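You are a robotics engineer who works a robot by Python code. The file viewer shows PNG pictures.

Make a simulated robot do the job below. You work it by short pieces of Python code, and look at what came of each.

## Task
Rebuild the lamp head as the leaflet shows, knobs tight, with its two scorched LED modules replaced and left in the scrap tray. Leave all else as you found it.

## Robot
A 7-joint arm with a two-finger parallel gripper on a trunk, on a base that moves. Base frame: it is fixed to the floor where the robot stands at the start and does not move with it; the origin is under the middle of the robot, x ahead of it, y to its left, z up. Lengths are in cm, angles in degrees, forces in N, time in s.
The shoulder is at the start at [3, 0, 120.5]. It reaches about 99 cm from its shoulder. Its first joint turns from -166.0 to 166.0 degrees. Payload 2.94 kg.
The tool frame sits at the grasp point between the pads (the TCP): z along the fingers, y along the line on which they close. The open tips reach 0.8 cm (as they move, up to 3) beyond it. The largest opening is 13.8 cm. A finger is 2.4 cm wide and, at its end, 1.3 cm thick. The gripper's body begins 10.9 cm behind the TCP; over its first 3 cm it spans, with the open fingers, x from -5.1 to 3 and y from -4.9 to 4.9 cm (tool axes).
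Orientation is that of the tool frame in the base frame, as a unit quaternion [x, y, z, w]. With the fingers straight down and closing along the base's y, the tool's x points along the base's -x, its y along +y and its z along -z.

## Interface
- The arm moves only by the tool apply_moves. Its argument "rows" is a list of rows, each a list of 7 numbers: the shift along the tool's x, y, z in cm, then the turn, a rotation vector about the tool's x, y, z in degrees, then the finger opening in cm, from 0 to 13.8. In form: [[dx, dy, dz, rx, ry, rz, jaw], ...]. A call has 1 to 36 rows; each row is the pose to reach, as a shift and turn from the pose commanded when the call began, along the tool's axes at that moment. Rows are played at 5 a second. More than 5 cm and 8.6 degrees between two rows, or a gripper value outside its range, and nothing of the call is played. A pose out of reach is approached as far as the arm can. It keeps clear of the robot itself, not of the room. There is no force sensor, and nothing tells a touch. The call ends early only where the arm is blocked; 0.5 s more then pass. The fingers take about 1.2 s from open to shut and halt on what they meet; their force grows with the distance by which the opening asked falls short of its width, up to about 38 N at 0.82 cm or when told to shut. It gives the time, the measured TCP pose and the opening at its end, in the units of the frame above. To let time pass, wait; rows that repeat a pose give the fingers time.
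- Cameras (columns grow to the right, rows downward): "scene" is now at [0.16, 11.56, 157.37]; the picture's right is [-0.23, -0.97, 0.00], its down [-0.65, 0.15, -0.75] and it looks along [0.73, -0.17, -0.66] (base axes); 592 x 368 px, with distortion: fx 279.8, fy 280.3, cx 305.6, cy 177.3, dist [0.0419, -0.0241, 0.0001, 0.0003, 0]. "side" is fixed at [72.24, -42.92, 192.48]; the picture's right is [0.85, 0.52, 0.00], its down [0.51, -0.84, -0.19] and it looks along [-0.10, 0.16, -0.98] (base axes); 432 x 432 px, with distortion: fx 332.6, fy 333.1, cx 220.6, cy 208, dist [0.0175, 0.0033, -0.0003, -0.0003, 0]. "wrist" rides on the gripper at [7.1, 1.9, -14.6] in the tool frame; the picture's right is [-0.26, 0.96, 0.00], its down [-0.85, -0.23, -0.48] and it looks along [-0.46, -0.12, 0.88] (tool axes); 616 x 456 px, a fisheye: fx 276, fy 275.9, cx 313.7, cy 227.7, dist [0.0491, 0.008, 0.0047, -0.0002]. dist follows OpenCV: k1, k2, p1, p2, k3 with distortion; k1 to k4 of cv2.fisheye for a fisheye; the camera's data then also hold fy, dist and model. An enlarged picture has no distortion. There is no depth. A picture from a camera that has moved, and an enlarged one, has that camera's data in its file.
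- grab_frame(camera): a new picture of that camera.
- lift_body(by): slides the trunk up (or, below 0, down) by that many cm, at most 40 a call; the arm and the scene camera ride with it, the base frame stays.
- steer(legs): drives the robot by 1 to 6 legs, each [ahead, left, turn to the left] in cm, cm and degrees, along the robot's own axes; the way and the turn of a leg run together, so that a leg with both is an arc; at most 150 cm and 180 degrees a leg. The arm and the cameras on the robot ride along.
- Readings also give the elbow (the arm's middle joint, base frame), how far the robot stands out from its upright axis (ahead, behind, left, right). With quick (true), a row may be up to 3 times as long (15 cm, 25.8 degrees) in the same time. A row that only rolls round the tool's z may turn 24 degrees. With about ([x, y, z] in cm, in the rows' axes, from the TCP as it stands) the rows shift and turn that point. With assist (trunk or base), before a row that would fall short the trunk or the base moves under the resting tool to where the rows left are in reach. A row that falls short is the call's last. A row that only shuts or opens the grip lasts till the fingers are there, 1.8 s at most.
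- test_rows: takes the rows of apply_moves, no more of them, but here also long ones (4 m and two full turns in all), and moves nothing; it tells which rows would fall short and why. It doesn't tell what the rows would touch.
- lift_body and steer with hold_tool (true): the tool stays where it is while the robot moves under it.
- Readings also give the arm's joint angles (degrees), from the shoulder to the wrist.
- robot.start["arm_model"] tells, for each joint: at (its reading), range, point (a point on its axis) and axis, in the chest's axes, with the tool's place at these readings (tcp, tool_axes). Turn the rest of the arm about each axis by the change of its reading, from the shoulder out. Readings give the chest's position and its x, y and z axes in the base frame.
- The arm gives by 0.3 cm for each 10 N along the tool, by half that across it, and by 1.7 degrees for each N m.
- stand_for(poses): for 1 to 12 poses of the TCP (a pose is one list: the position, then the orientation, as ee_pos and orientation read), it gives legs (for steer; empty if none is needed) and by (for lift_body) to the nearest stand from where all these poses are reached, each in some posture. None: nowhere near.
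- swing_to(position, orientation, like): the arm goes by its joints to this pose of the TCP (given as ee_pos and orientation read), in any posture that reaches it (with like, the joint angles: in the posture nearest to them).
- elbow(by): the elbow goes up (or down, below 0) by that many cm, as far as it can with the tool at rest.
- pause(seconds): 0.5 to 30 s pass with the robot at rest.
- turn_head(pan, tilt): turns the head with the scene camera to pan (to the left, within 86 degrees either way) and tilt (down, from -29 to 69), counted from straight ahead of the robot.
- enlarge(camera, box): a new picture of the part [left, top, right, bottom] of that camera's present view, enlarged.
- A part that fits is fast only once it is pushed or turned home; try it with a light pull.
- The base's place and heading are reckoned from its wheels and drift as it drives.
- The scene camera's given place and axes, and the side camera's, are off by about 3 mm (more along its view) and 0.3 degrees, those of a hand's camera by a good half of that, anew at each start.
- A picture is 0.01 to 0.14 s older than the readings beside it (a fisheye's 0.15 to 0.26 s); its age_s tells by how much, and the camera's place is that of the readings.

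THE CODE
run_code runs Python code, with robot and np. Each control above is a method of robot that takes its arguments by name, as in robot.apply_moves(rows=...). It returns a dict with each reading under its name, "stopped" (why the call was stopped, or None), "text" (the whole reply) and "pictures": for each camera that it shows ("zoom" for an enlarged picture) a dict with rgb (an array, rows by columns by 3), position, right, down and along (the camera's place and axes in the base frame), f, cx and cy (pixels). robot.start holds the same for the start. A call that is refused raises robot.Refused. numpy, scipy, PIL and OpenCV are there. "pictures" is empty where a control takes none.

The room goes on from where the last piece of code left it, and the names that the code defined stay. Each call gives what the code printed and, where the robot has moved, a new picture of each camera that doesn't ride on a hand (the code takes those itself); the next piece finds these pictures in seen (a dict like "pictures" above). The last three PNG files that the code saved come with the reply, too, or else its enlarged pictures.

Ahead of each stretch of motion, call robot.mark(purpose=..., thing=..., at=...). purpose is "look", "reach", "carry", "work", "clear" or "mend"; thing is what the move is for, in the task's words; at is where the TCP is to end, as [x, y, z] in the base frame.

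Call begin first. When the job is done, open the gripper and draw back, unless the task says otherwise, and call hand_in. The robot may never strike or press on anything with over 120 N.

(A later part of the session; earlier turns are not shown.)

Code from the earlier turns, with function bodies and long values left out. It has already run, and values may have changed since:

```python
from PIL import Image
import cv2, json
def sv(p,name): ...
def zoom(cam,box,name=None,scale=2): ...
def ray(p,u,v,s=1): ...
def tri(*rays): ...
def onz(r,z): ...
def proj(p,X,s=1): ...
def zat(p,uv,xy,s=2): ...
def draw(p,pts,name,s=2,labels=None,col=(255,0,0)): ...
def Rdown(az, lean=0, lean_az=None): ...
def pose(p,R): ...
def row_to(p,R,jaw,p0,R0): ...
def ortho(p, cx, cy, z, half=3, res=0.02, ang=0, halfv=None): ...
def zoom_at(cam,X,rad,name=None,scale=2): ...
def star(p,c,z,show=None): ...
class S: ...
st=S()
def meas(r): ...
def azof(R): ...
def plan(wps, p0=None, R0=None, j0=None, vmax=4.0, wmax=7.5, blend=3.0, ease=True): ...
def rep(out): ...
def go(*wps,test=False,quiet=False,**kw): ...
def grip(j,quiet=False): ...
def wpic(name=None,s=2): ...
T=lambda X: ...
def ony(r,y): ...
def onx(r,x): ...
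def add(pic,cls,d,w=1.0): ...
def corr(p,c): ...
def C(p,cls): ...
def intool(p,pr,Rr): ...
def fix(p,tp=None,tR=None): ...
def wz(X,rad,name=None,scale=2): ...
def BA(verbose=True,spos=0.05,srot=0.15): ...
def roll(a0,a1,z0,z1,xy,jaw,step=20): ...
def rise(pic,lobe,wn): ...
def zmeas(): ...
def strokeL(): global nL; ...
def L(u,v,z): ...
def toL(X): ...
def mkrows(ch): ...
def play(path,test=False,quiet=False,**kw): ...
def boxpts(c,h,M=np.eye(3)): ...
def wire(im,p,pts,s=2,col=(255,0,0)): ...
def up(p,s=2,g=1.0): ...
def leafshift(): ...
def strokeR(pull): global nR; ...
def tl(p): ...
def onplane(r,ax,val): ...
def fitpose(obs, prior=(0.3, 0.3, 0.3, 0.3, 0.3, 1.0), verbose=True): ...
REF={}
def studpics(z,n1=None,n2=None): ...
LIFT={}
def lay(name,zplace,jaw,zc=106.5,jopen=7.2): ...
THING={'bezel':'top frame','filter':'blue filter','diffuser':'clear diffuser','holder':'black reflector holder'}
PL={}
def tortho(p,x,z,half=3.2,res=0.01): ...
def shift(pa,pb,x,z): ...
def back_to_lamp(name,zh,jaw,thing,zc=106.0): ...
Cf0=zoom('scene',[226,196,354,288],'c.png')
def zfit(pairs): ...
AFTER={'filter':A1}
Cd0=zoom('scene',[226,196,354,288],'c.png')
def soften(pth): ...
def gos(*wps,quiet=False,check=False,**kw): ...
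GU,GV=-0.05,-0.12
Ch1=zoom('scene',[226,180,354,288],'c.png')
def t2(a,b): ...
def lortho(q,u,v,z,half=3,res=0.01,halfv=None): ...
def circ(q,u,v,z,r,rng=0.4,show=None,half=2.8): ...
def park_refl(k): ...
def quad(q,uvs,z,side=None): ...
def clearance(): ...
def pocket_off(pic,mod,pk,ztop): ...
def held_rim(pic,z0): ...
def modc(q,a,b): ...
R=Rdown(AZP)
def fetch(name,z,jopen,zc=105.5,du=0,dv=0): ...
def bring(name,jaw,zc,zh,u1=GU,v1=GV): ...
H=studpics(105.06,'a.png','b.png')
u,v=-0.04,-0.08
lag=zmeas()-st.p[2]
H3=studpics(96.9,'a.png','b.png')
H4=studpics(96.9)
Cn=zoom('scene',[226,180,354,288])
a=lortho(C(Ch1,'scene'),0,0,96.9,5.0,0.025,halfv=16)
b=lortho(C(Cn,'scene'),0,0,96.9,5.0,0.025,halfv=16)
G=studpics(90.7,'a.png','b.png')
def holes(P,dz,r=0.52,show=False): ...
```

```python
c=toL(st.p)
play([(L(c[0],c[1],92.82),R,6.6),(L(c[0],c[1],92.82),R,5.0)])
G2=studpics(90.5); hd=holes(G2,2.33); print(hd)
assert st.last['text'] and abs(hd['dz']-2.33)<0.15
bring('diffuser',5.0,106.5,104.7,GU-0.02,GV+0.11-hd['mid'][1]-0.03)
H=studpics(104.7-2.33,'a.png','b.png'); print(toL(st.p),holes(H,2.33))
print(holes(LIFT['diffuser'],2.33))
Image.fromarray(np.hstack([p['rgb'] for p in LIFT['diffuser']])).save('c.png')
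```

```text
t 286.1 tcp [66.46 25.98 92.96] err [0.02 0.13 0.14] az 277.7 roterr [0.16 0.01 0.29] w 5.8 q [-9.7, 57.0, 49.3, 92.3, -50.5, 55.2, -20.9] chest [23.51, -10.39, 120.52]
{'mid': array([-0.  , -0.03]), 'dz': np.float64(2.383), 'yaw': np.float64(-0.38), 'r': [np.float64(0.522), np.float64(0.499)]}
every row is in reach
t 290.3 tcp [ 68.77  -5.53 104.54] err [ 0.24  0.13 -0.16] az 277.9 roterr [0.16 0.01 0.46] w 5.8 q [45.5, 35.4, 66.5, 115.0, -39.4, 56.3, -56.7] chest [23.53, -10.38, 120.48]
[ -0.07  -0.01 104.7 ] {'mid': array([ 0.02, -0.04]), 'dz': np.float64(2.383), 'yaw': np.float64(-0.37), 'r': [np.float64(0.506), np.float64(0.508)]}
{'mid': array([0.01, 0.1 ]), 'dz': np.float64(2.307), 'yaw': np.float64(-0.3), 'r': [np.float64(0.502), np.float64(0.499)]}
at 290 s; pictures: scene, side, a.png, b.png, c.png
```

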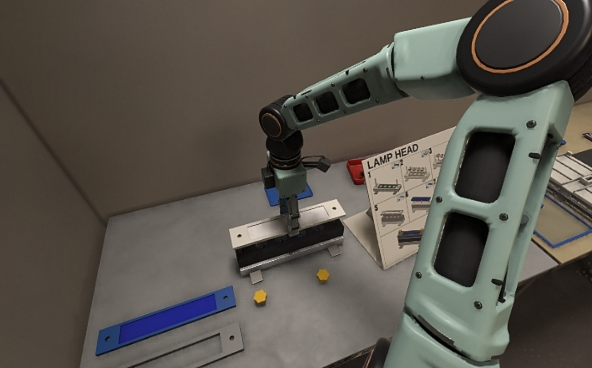

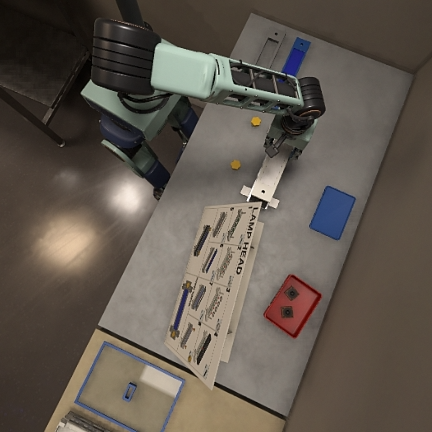

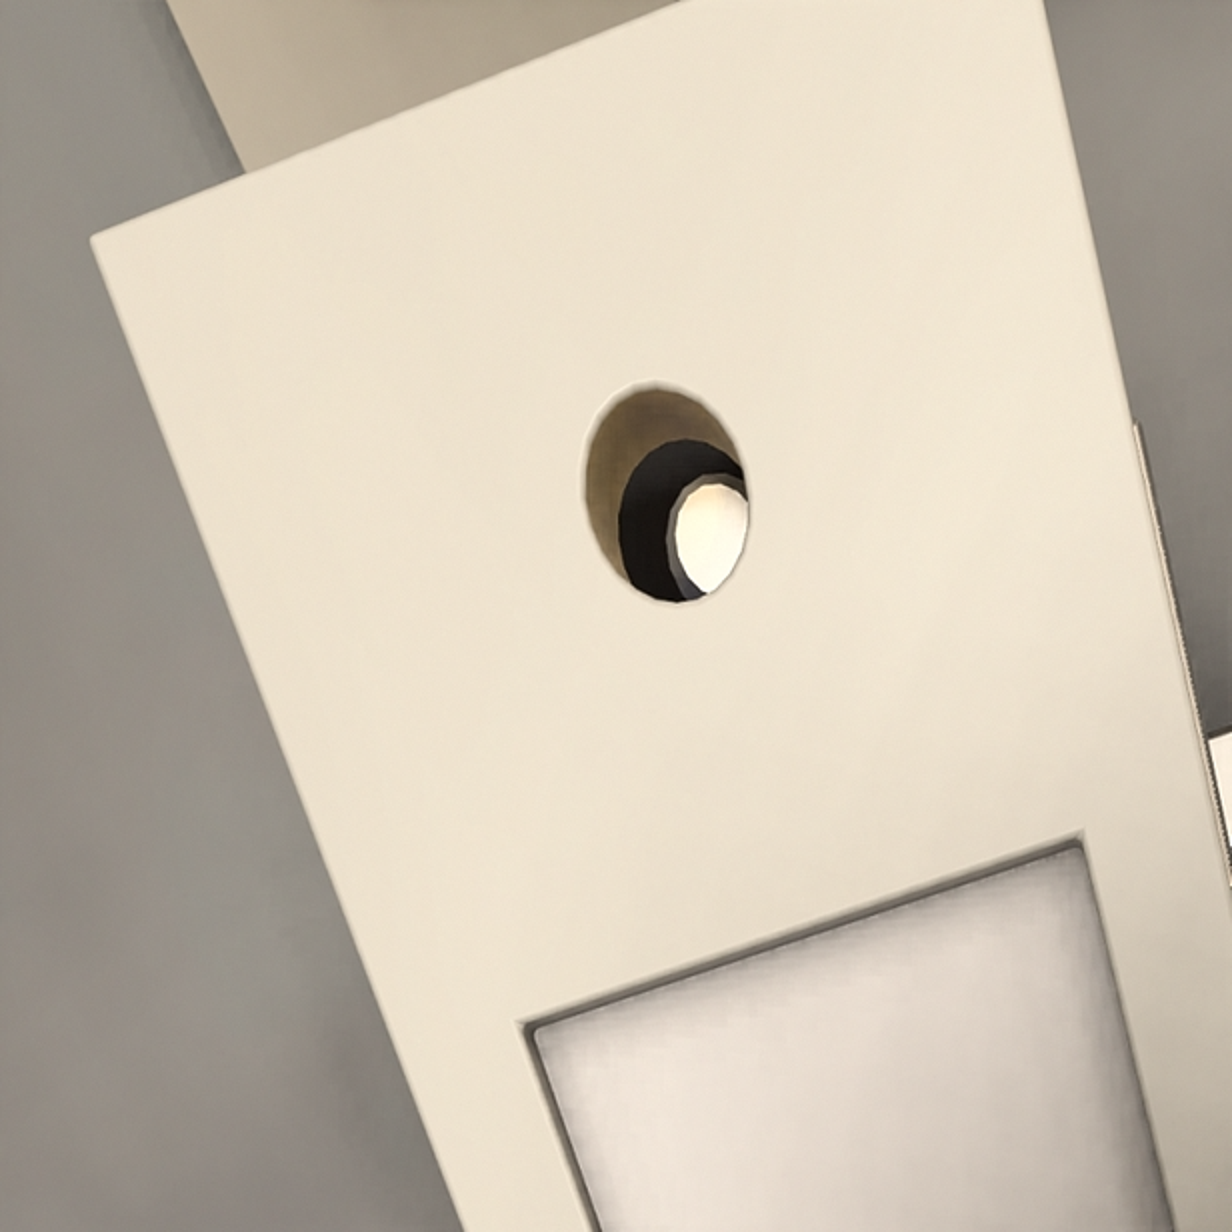

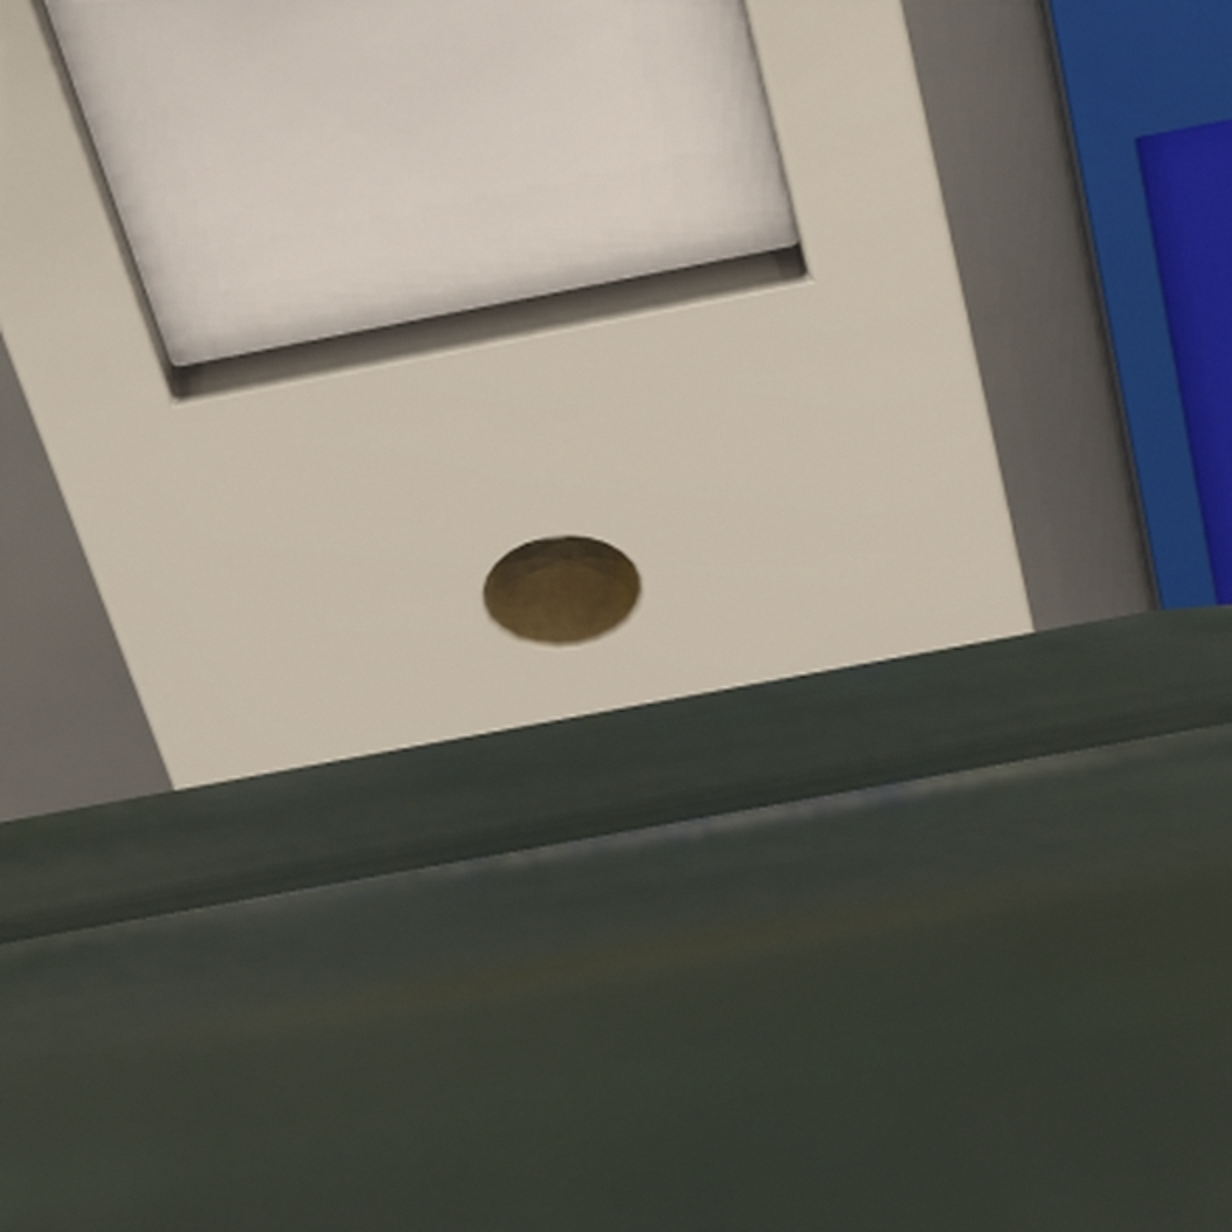

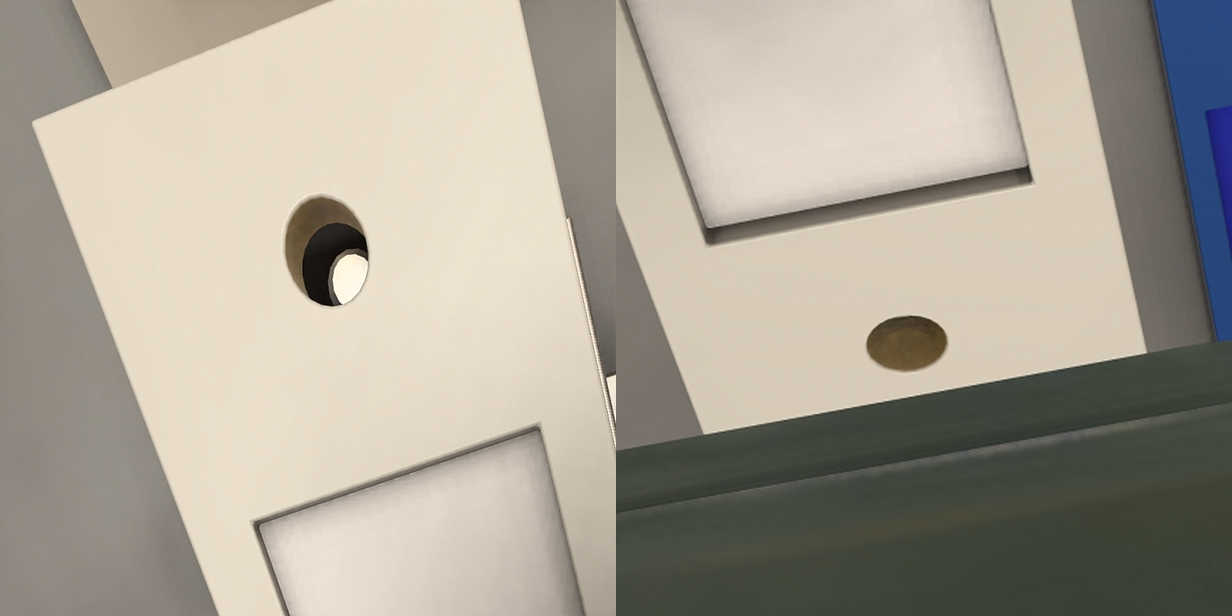

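```python
qs=C(Cn,'scene')
STUDS=[circ(qs,0.0,s,100.86,0.3,0.3,half=1.2,show='h%d.png'%k) for k,s in enumerate((-12.5,12.5))]
print('studs (scene)',STUDS)
def align(H,dz,th=None):
    hd=holes(H,dz); t=toL(H[0]['tool'][0]); z=t[2]-hd['dz']; q=C(H[0],'wrist')
    hR=circ(q,t[0],t[1]-12.5,z,0.51,0.3,half=1.5)
    sR=circ(q,hR[0],hR[1],100.86,0.29,0.25,half=1.2,show='h2.png')
    return hd,'stud-hole (right, wrist)',np.round(sR[:2]-hR[:2],3),round(sR[2],3)
def scene_al(z):
    P=zoom('scene',[226,180,354,288]); q=C(P,'scene')
    hs=[circ(q,0,s,z,0.51,0.35,half=1.5,show='h%d.png'%(3+k)) for k,s in enumerate((-12.5,12.5))]
    return 'stud-hole (scene R,L)',[np.round(S[:2]-h[:2],3) for S,h in zip(STUDS,hs)]
print(align(LIFT['diffuser'],2.33)); print(align(H,2.38)); print(scene_al(104.7-2.38))
ims=[Image.open('h%d.png'%k).resize((300,300)) for k in range(5)]
Image.fromarray(np.hstack([np.array(i) for i in ims])).save('a.png')
```

```text
studs (scene) [array([  0.03, -12.39,   0.3 ]), array([ 0.01, 12.51,  0.3 ])]
({'mid': array([0.01, 0.1 ]), 'dz': np.float64(2.307), 'yaw': np.float64(-0.3), 'r': [np.float64(0.502), np.float64(0.499)]}, 'stud-hole (right, wrist)', array([-0.  , -0.16]), np.float64(0.256))
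({'mid': array([-0.  , -0.05]), 'dz': np.float64(2.381), 'yaw': np.float64(-0.33), 'r': [np.float64(0.505), np.float64(0.49)]}, 'stud-hole (right, wrist)', array([-0.04, -0.2 ]), np.float64(0.286))
('stud-hole (scene R,L)', [array([-0.19, -0.07]), array([-0.2 , -0.18])])
at 290 s; pictures: h3.png, h4.png, a.png
```

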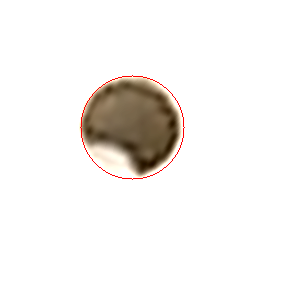

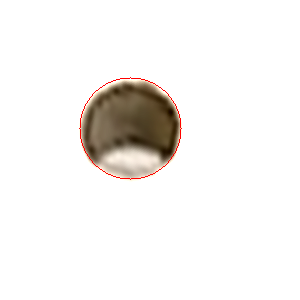

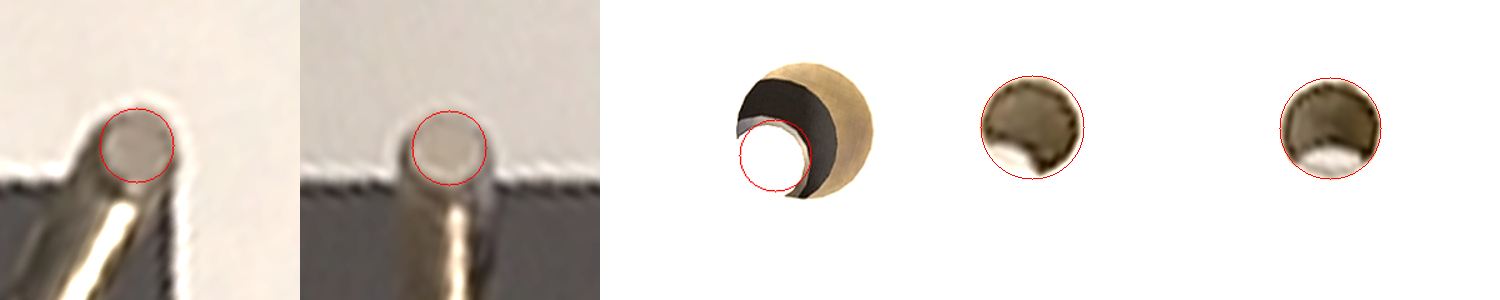

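```python
P=zoom('scene',[226,180,354,288],'c.png')
def dshift(qa,qb,u,v,z,half=2.5):
    a=cv2.cvtColor(lortho(qa,u,v,z,half),cv2.COLOR_RGB2GRAY).astype(np.float32); b=cv2.cvtColor(lortho(qb,u,v,z,half),cv2.COLOR_RGB2GRAY).astype(np.float32)
    a=cv2.GaussianBlur(a,(0,0),4); b=cv2.GaussianBlur(b,(0,0),4)
    m=cv2.matchTemplate(b,a[50:-50,50:-50],cv2.TM_CCOEFF_NORMED); _,s,_,loc=cv2.minMaxLoc(m)
    return np.array([-(loc[1]-50)*0.01,-(loc[0]-50)*0.01,s])
for uv in ((-11,-5,92.2),(-5.5,10,90.2),(-5.5,-10,90.2)):
    print(dshift(C(Cn,'scene'),C(P,'scene'),*uv))
print(Cn['position'],P['position'])
Sd=zoom_at('side',L(0,-11,101),4,'a.png')
```

```text
[0.   0.   0.98]
[-0.01  0.01  0.99]
[0.   0.01 0.99]
[ 23.72   0.97 157.38] [ 23.72   0.97 157.34]
at 290 s; pictures: c.png, a.png
```

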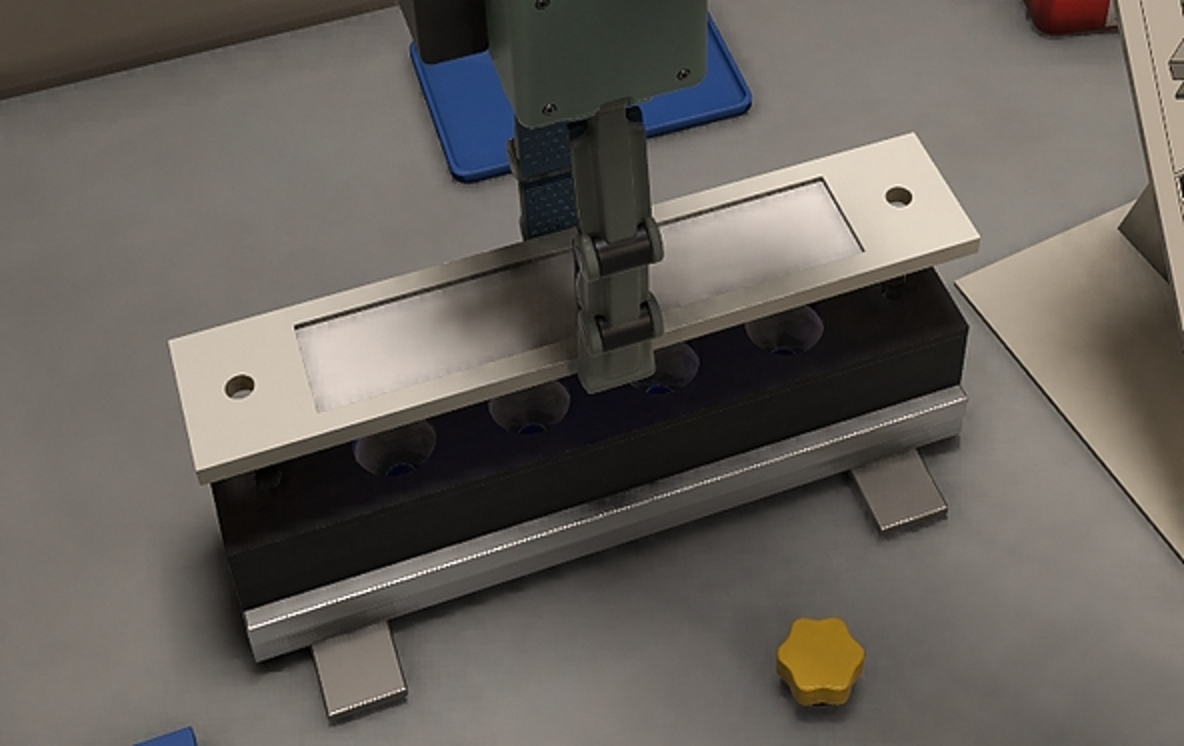

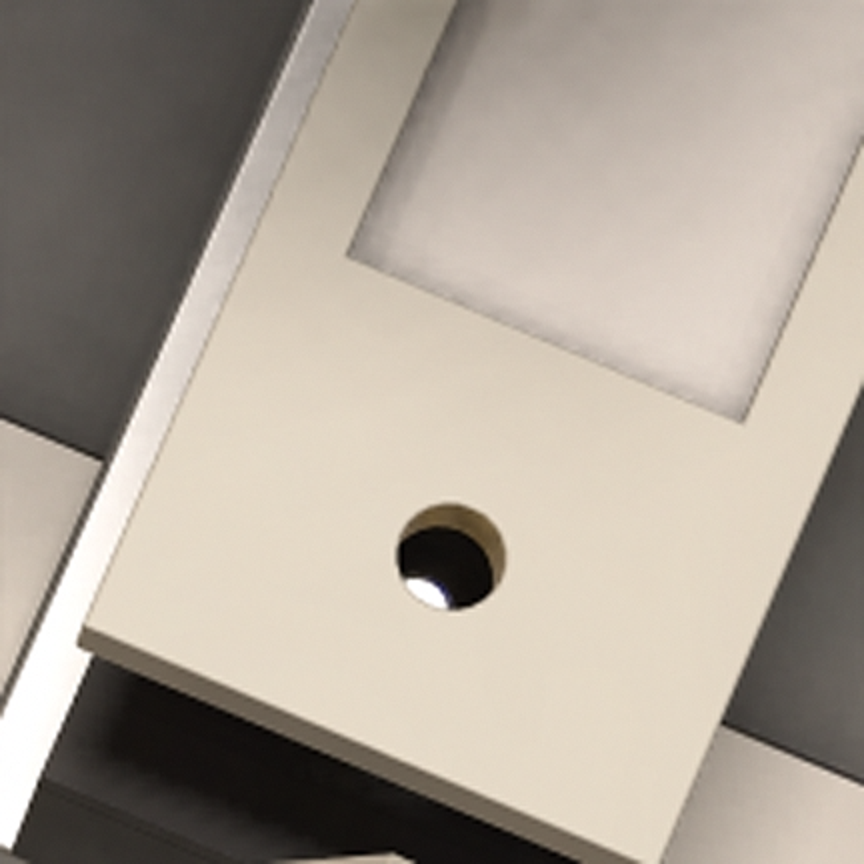

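```python
u,v=-0.14,-0.16
robot.mark(purpose='carry',thing=THING['diffuser'],at=list(L(u,v,100.2)))
play([(L(u,v,z),R,5.0) for z in (104.55,104.35,104.1,103.85,103.6,103.4,103.37)])
H2=studpics(103.37-2.38,'a.png'); lag=zmeas()-st.p[2]
print(lag,holes(H2,2.38))
zoom('scene',[226,180,354,288],'c.png')
```

```text
t 291.7 tcp [ 68.54  -5.63 103.27] err [ 0.06  0.19 -0.1 ] az 277.9 roterr [0.16 0.01 0.46] w 5.8 q [44.7, 36.2, 64.9, 115.9, -40.8, 54.6, -55.9] chest [23.54, -10.38, 120.48]
-0.14499999999999602 {'mid': array([-0.01, -0.03]), 'dz': np.float64(2.393), 'yaw': np.float64(-0.37), 'r': [np.float64(0.52), np.float64(0.49)]}
at 292 s; pictures: scene, side, a.png, c.png
```

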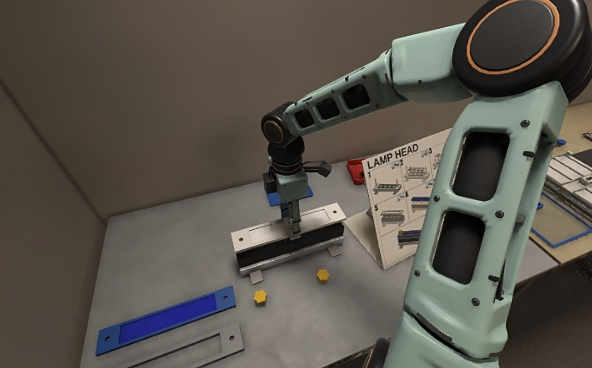

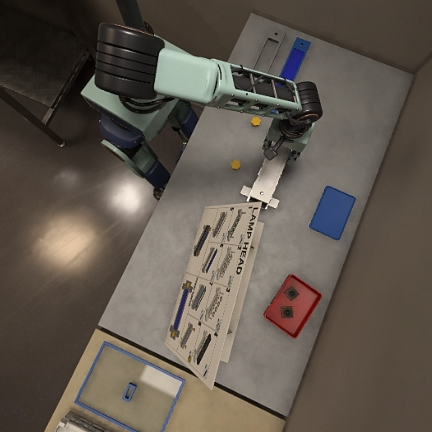

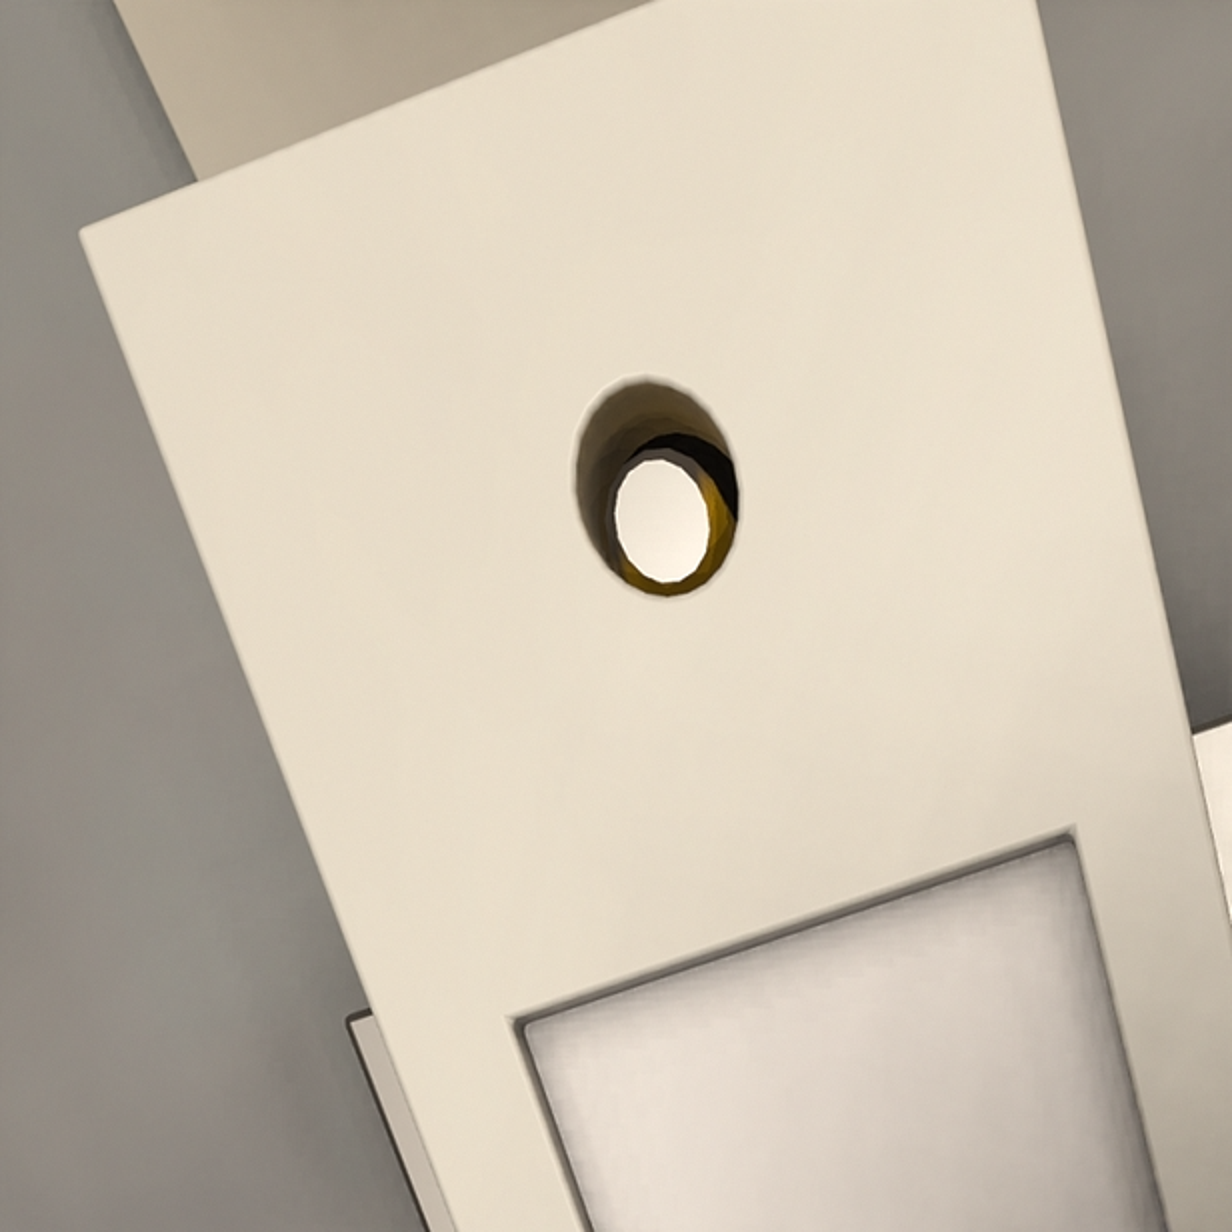

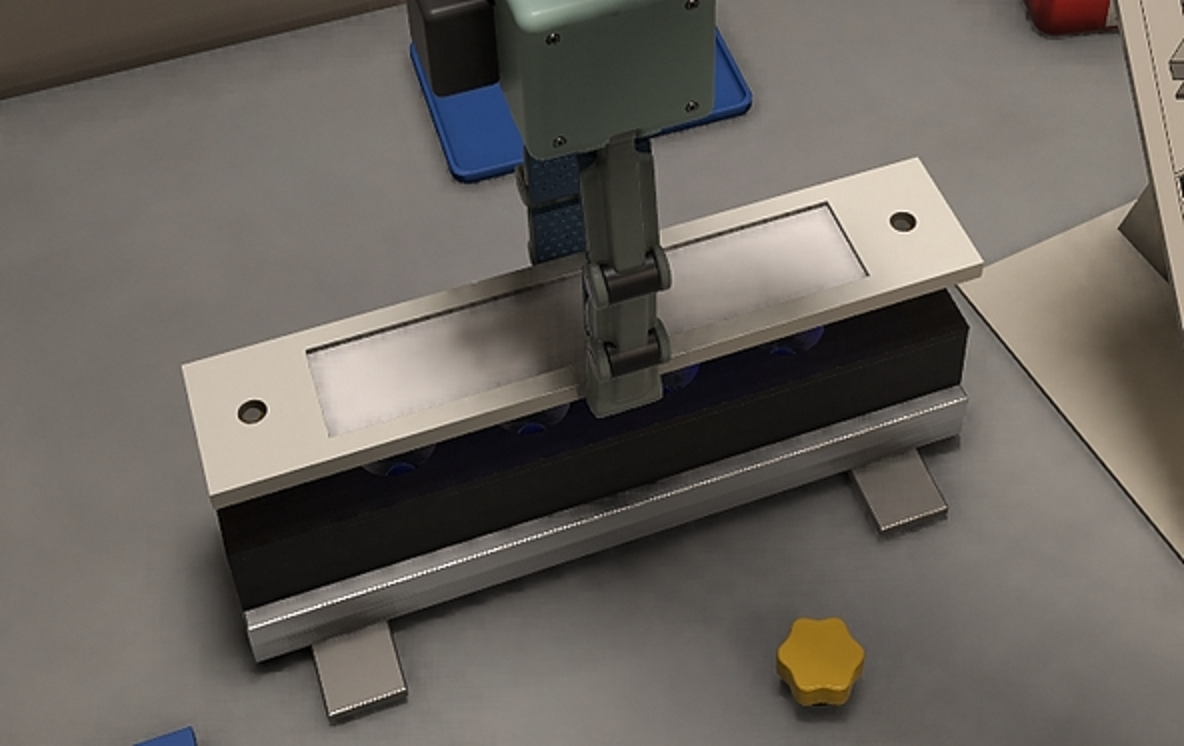

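```python
u,v=-0.08,-0.11
play([(L(u,v,z),R,5.0) for z in (102.9,102.2,101.4,100.8,100.45,100.25,100.19,100.17)])
H3=studpics(97.8); lag=zmeas()-st.p[2]; hd=holes(H3,2.38); print(lag,hd)
robot.mark(purpose='clear',thing=THING['diffuser'],at=list(L(u,v,105.5)))
grip(7.2,quiet=True)
H4=studpics(97.8); print(holes(H4,2.38))
Cdn=zoom('scene',[226,180,354,288],'c.png')
print(holes(AFTER['filter'],2.55),holes(PL['filter'],2.4),holes(LIFT['filter'],2.4),sep='\n')
```

```text
t 293.4 tcp [ 68.71  -5.62 100.14] err [ 0.18  0.14 -0.03] az 277.7 roterr [0.16 0.01 0.29] w 5.8 q [41.6, 38.8, 60.6, 117.0, -44.4, 51.0, -53.4] chest [23.53, -10.38, 120.48]
-0.06499999999999773 {'mid': array([ 0.02, -0.01]), 'dz': np.float64(2.389), 'yaw': np.float64(-0.3), 'r': [np.float64(0.52), np.float64(0.534)]}
{'mid': array([ 0.01, -0.04]), 'dz': np.float64(2.501), 'yaw': np.float64(-0.29), 'r': [np.float64(0.546), np.float64(0.53)]}
{'mid': array([ 0.02, -0.01]), 'dz': np.float64(2.603), 'yaw': np.float64(-0.28), 'r': [np.float64(0.525), np.float64(0.496)]}
{'mid': array([0.01, 0.  ]), 'dz': np.float64(2.363), 'yaw': np.float64(-0.3), 'r': [np.float64(0.539), np.float64(0.499)]}
{'mid': array([0.01, 0.01]), 'dz': np.float64(2.351), 'yaw': np.float64(-0.27), 'r': [np.float64(0.523), np.float64(0.496)]}
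at 294 s; pictures: scene, side, c.png
```

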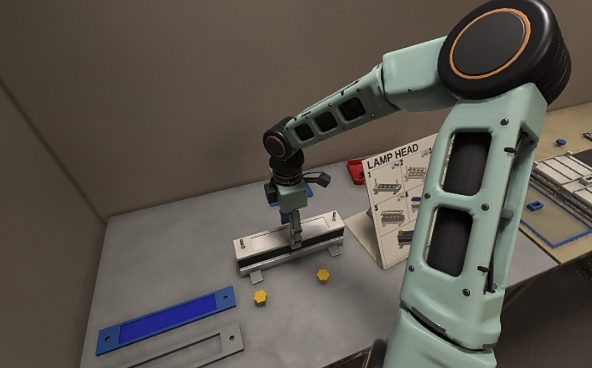

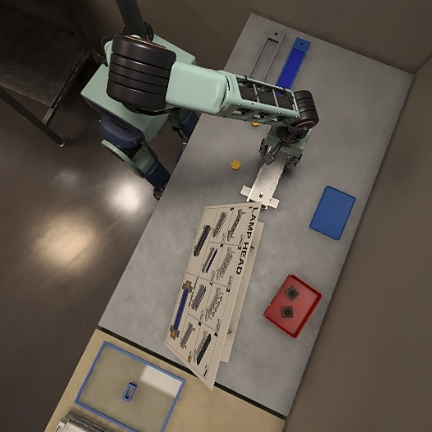

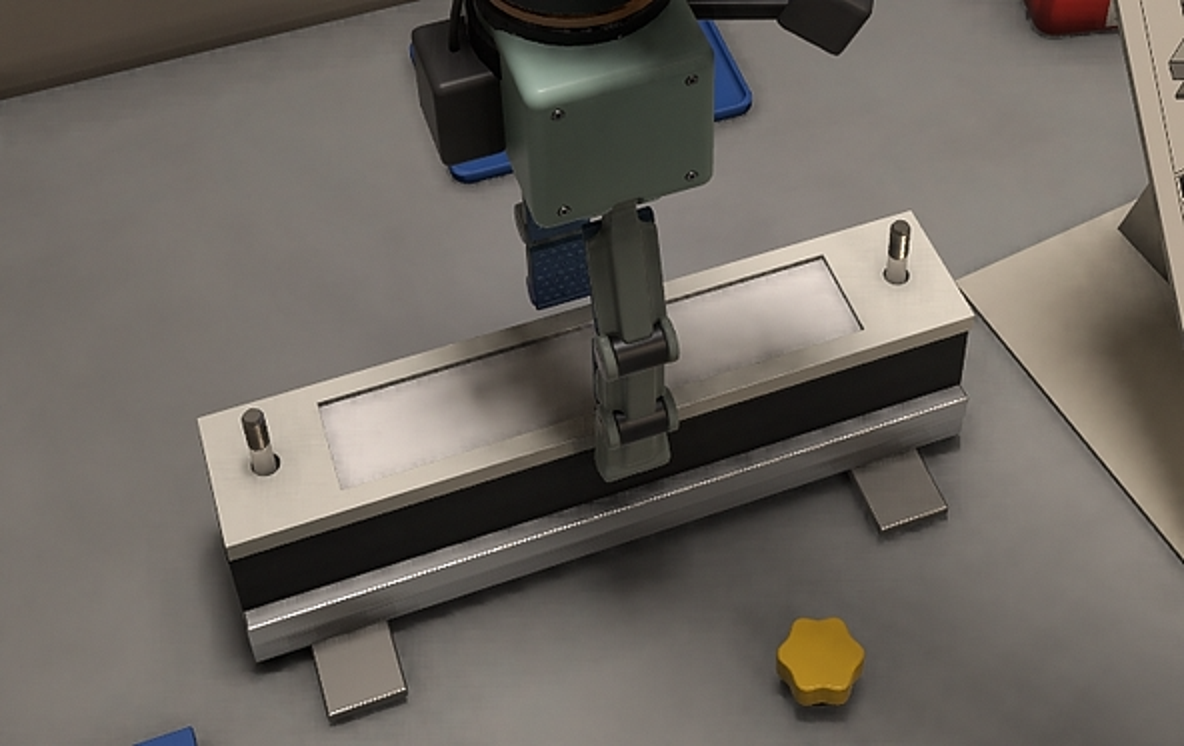

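```python
for s in (-13.5,13.5): print(dshift(C(Cd0,'scene'),C(Cdn,'scene'),0,s,97.8,3.5))
fetch('filter',92.88,6.8)
G=studpics(90.5,'a.png'); print(holes(G,2.35))
```

```text
[ 0.03 -0.03  0.98]
[ 0.03 -0.04  0.99]
every row is in reach
t 297.6 tcp [57.15 24.59 92.76] err [ 0.13 -0.01 -0.12] az 277.4 roterr [ 0.08  0.09 -0.03] w 6.86 q [-11.4, 49.1, 49.2, 109.2, -51.4, 47.0, -8.1] chest [23.61, -10.52, 120.51]
{'mid': array([0.02, 0.07]), 'dz': np.float64(2.311), 'yaw': np.float64(-0.04), 'r': [np.float64(0.541), np.float64(0.497)]}
at 298 s; pictures: scene, side, a.png
```

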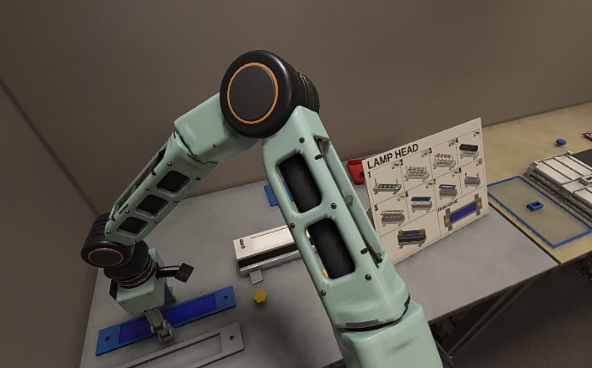

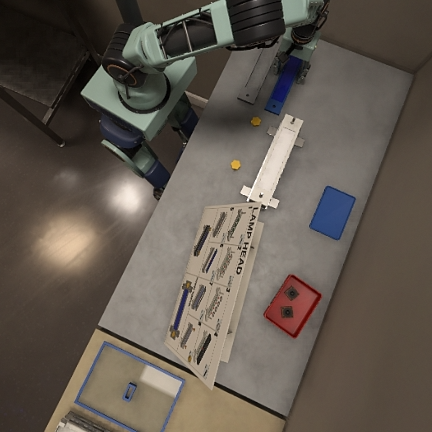

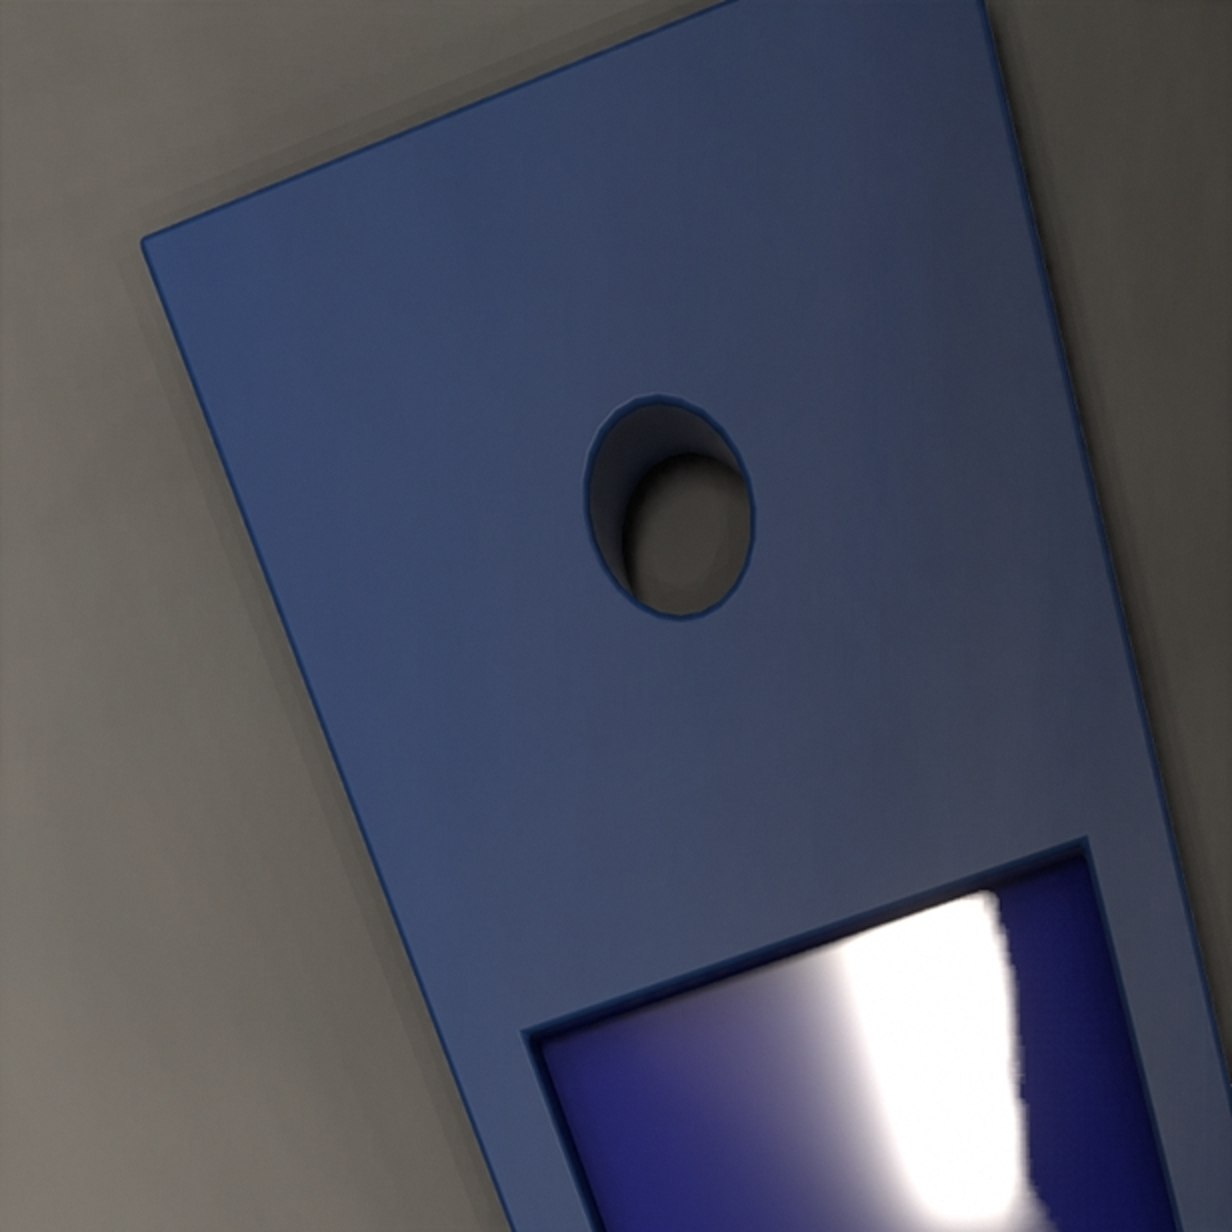

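```python
grip(4.5)
G2=studpics(90.5); hd=holes(G2,2.33); print(hd)
assert abs(hd['dz']-2.33)<0.15
TU,TV=-0.09,-0.11
bring('filter',4.5,106.5,104.55,TU-hd['mid'][0],TV-hd['mid'][1])
H=studpics(104.55-2.33,'a.png'); print(toL(st.p))
print(align(H,2.33)); print(align(LIFT['filter'],2.35)); print(scene_al(104.55-2.31))
Sd=zoom_at('side',L(0,-11,101),4,'b.png')
Image.fromarray(np.hstack([p['rgb'] for p in (H[0],LIFT['filter'][0])])).save('c.png')
```

```text
t 298.7 tcp [57.11 24.72 93.08] err [0.09 0.12 0.2 ] az 277.3 roterr [ 0.    0.   -0.12] w 5.21 q [-11.3, 48.9, 49.4, 109.2, -51.3, 47.1, -8.1] chest [23.59, -10.53, 120.5]
{'mid': array([-0.01,  0.07]), 'dz': np.float64(2.385), 'yaw': np.float64(-0.08), 'r': [np.float64(0.535), np.float64(0.502)]}
every row is in reach
t 303.0 tcp [ 68.81  -5.54 104.39] err [ 0.27  0.29 -0.16] az 277.4 roterr [ 0.    0.   -0.03] w 5.21 q [45.5, 35.1, 66.1, 115.2, -39.3, 55.9, -56.6] chest [23.61, -10.52, 120.49]
[ -0.08  -0.18 104.55]
({'mid': array([0.02, 0.06]), 'dz': np.float64(2.371), 'yaw': np.float64(-0.09), 'r': [np.float64(0.524), np.float64(0.493)]}, 'stud-hole (right, wrist)', array([-0.03, -0.1 ]), np.float64(0.231))
({'mid': array([0.01, 0.  ]), 'dz': np.float64(2.35), 'yaw': np.float64(-0.34), 'r': [np.float64(0.523), np.float64(0.5)]}, 'stud-hole (right, wrist)', array([-0.01, -0.13]), np.float64(0.243))
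('stud-hole (scene R,L)', [array([-0.02, -0.  ]), array([-0.07, -0.04])])
at 303 s; pictures: scene, side, h4.png, b.png, c.png
```

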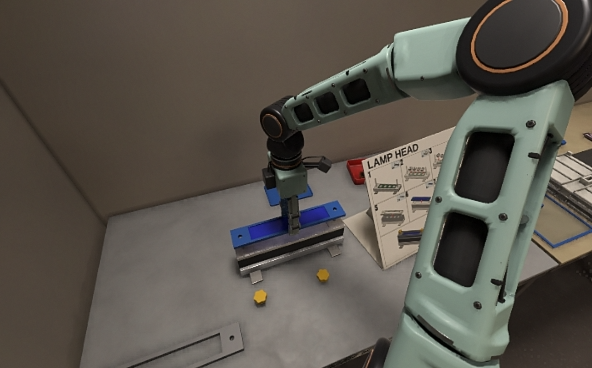

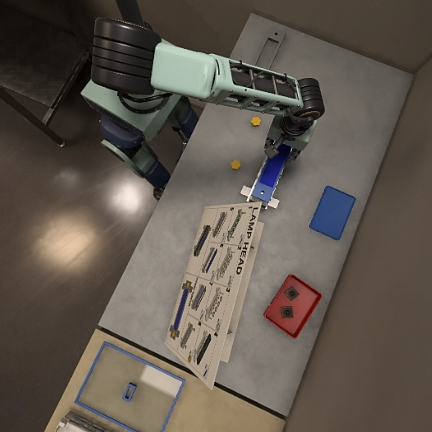

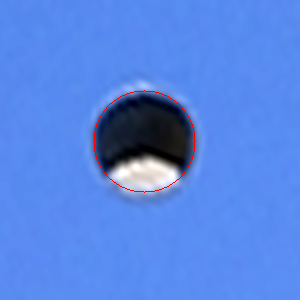

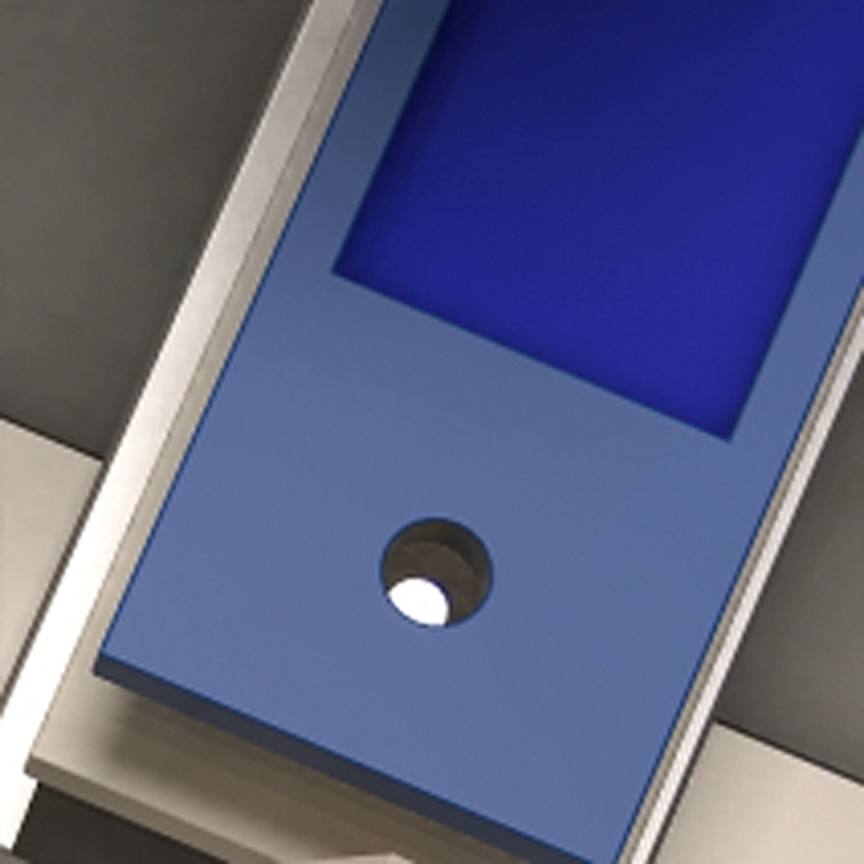

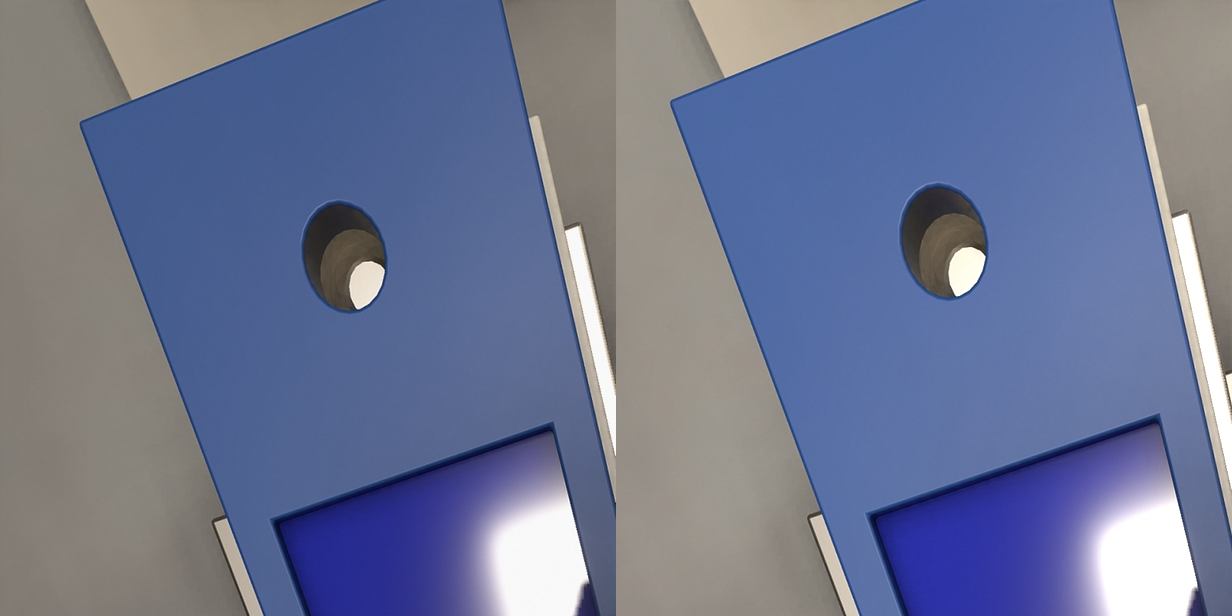

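```python
u,v=-0.10,-0.17
robot.mark(purpose='carry',thing=THING['filter'],at=list(L(u,v,101.03)))
play([(L(u,v,z),R,4.5) for z in (104.35,104.1,103.85,103.6,103.3)])
lag=zmeas()-st.p[2]; print(lag); assert lag<0.0
play([(L(u,v,z),R,4.5) for z in (102.8,102.2,101.65,101.3,101.12,101.05,101.03)])
H3=studpics(98.7,'a.png'); lag=zmeas()-st.p[2]; hd=holes(H3,2.37); print(lag,hd)
Cfn=zoom('scene',[226,180,354,288],'c.png')
for s in (-13.5,13.5): print(dshift(C(Cf0,'scene'),C(Cfn,'scene'),0,s,98.7,3.5))
```

```text
t 304.4 tcp [ 68.57  -5.54 103.31] err [0.05 0.28 0.01] az 277.3 roterr [ 0.08  0.09 -0.12] w 5.21 q [44.4, 36.0, 64.5, 115.9, -40.6, 54.5, -55.5] chest [23.61, -10.52, 120.49]
-0.04999999999998295
t 305.9 tcp [ 68.55  -5.63 101.04] err [0.03 0.19 0.01] az 277.3 roterr [ 0.08  0.09 -0.12] w 5.21 q [42.7, 38.4, 62.3, 117.0, -44.0, 52.2, -53.1] chest [23.64, -10.62, 120.45]
-0.029999999999986926 {'mid': array([-0.01,  0.07]), 'dz': np.float64(2.376), 'yaw': np.float64(-0.18), 'r': [np.float64(0.519), np.float64(0.533)]}
[0. 0. 1.]
[0.02 0.   0.99]
at 306 s; pictures: scene, side, a.png, c.png
```

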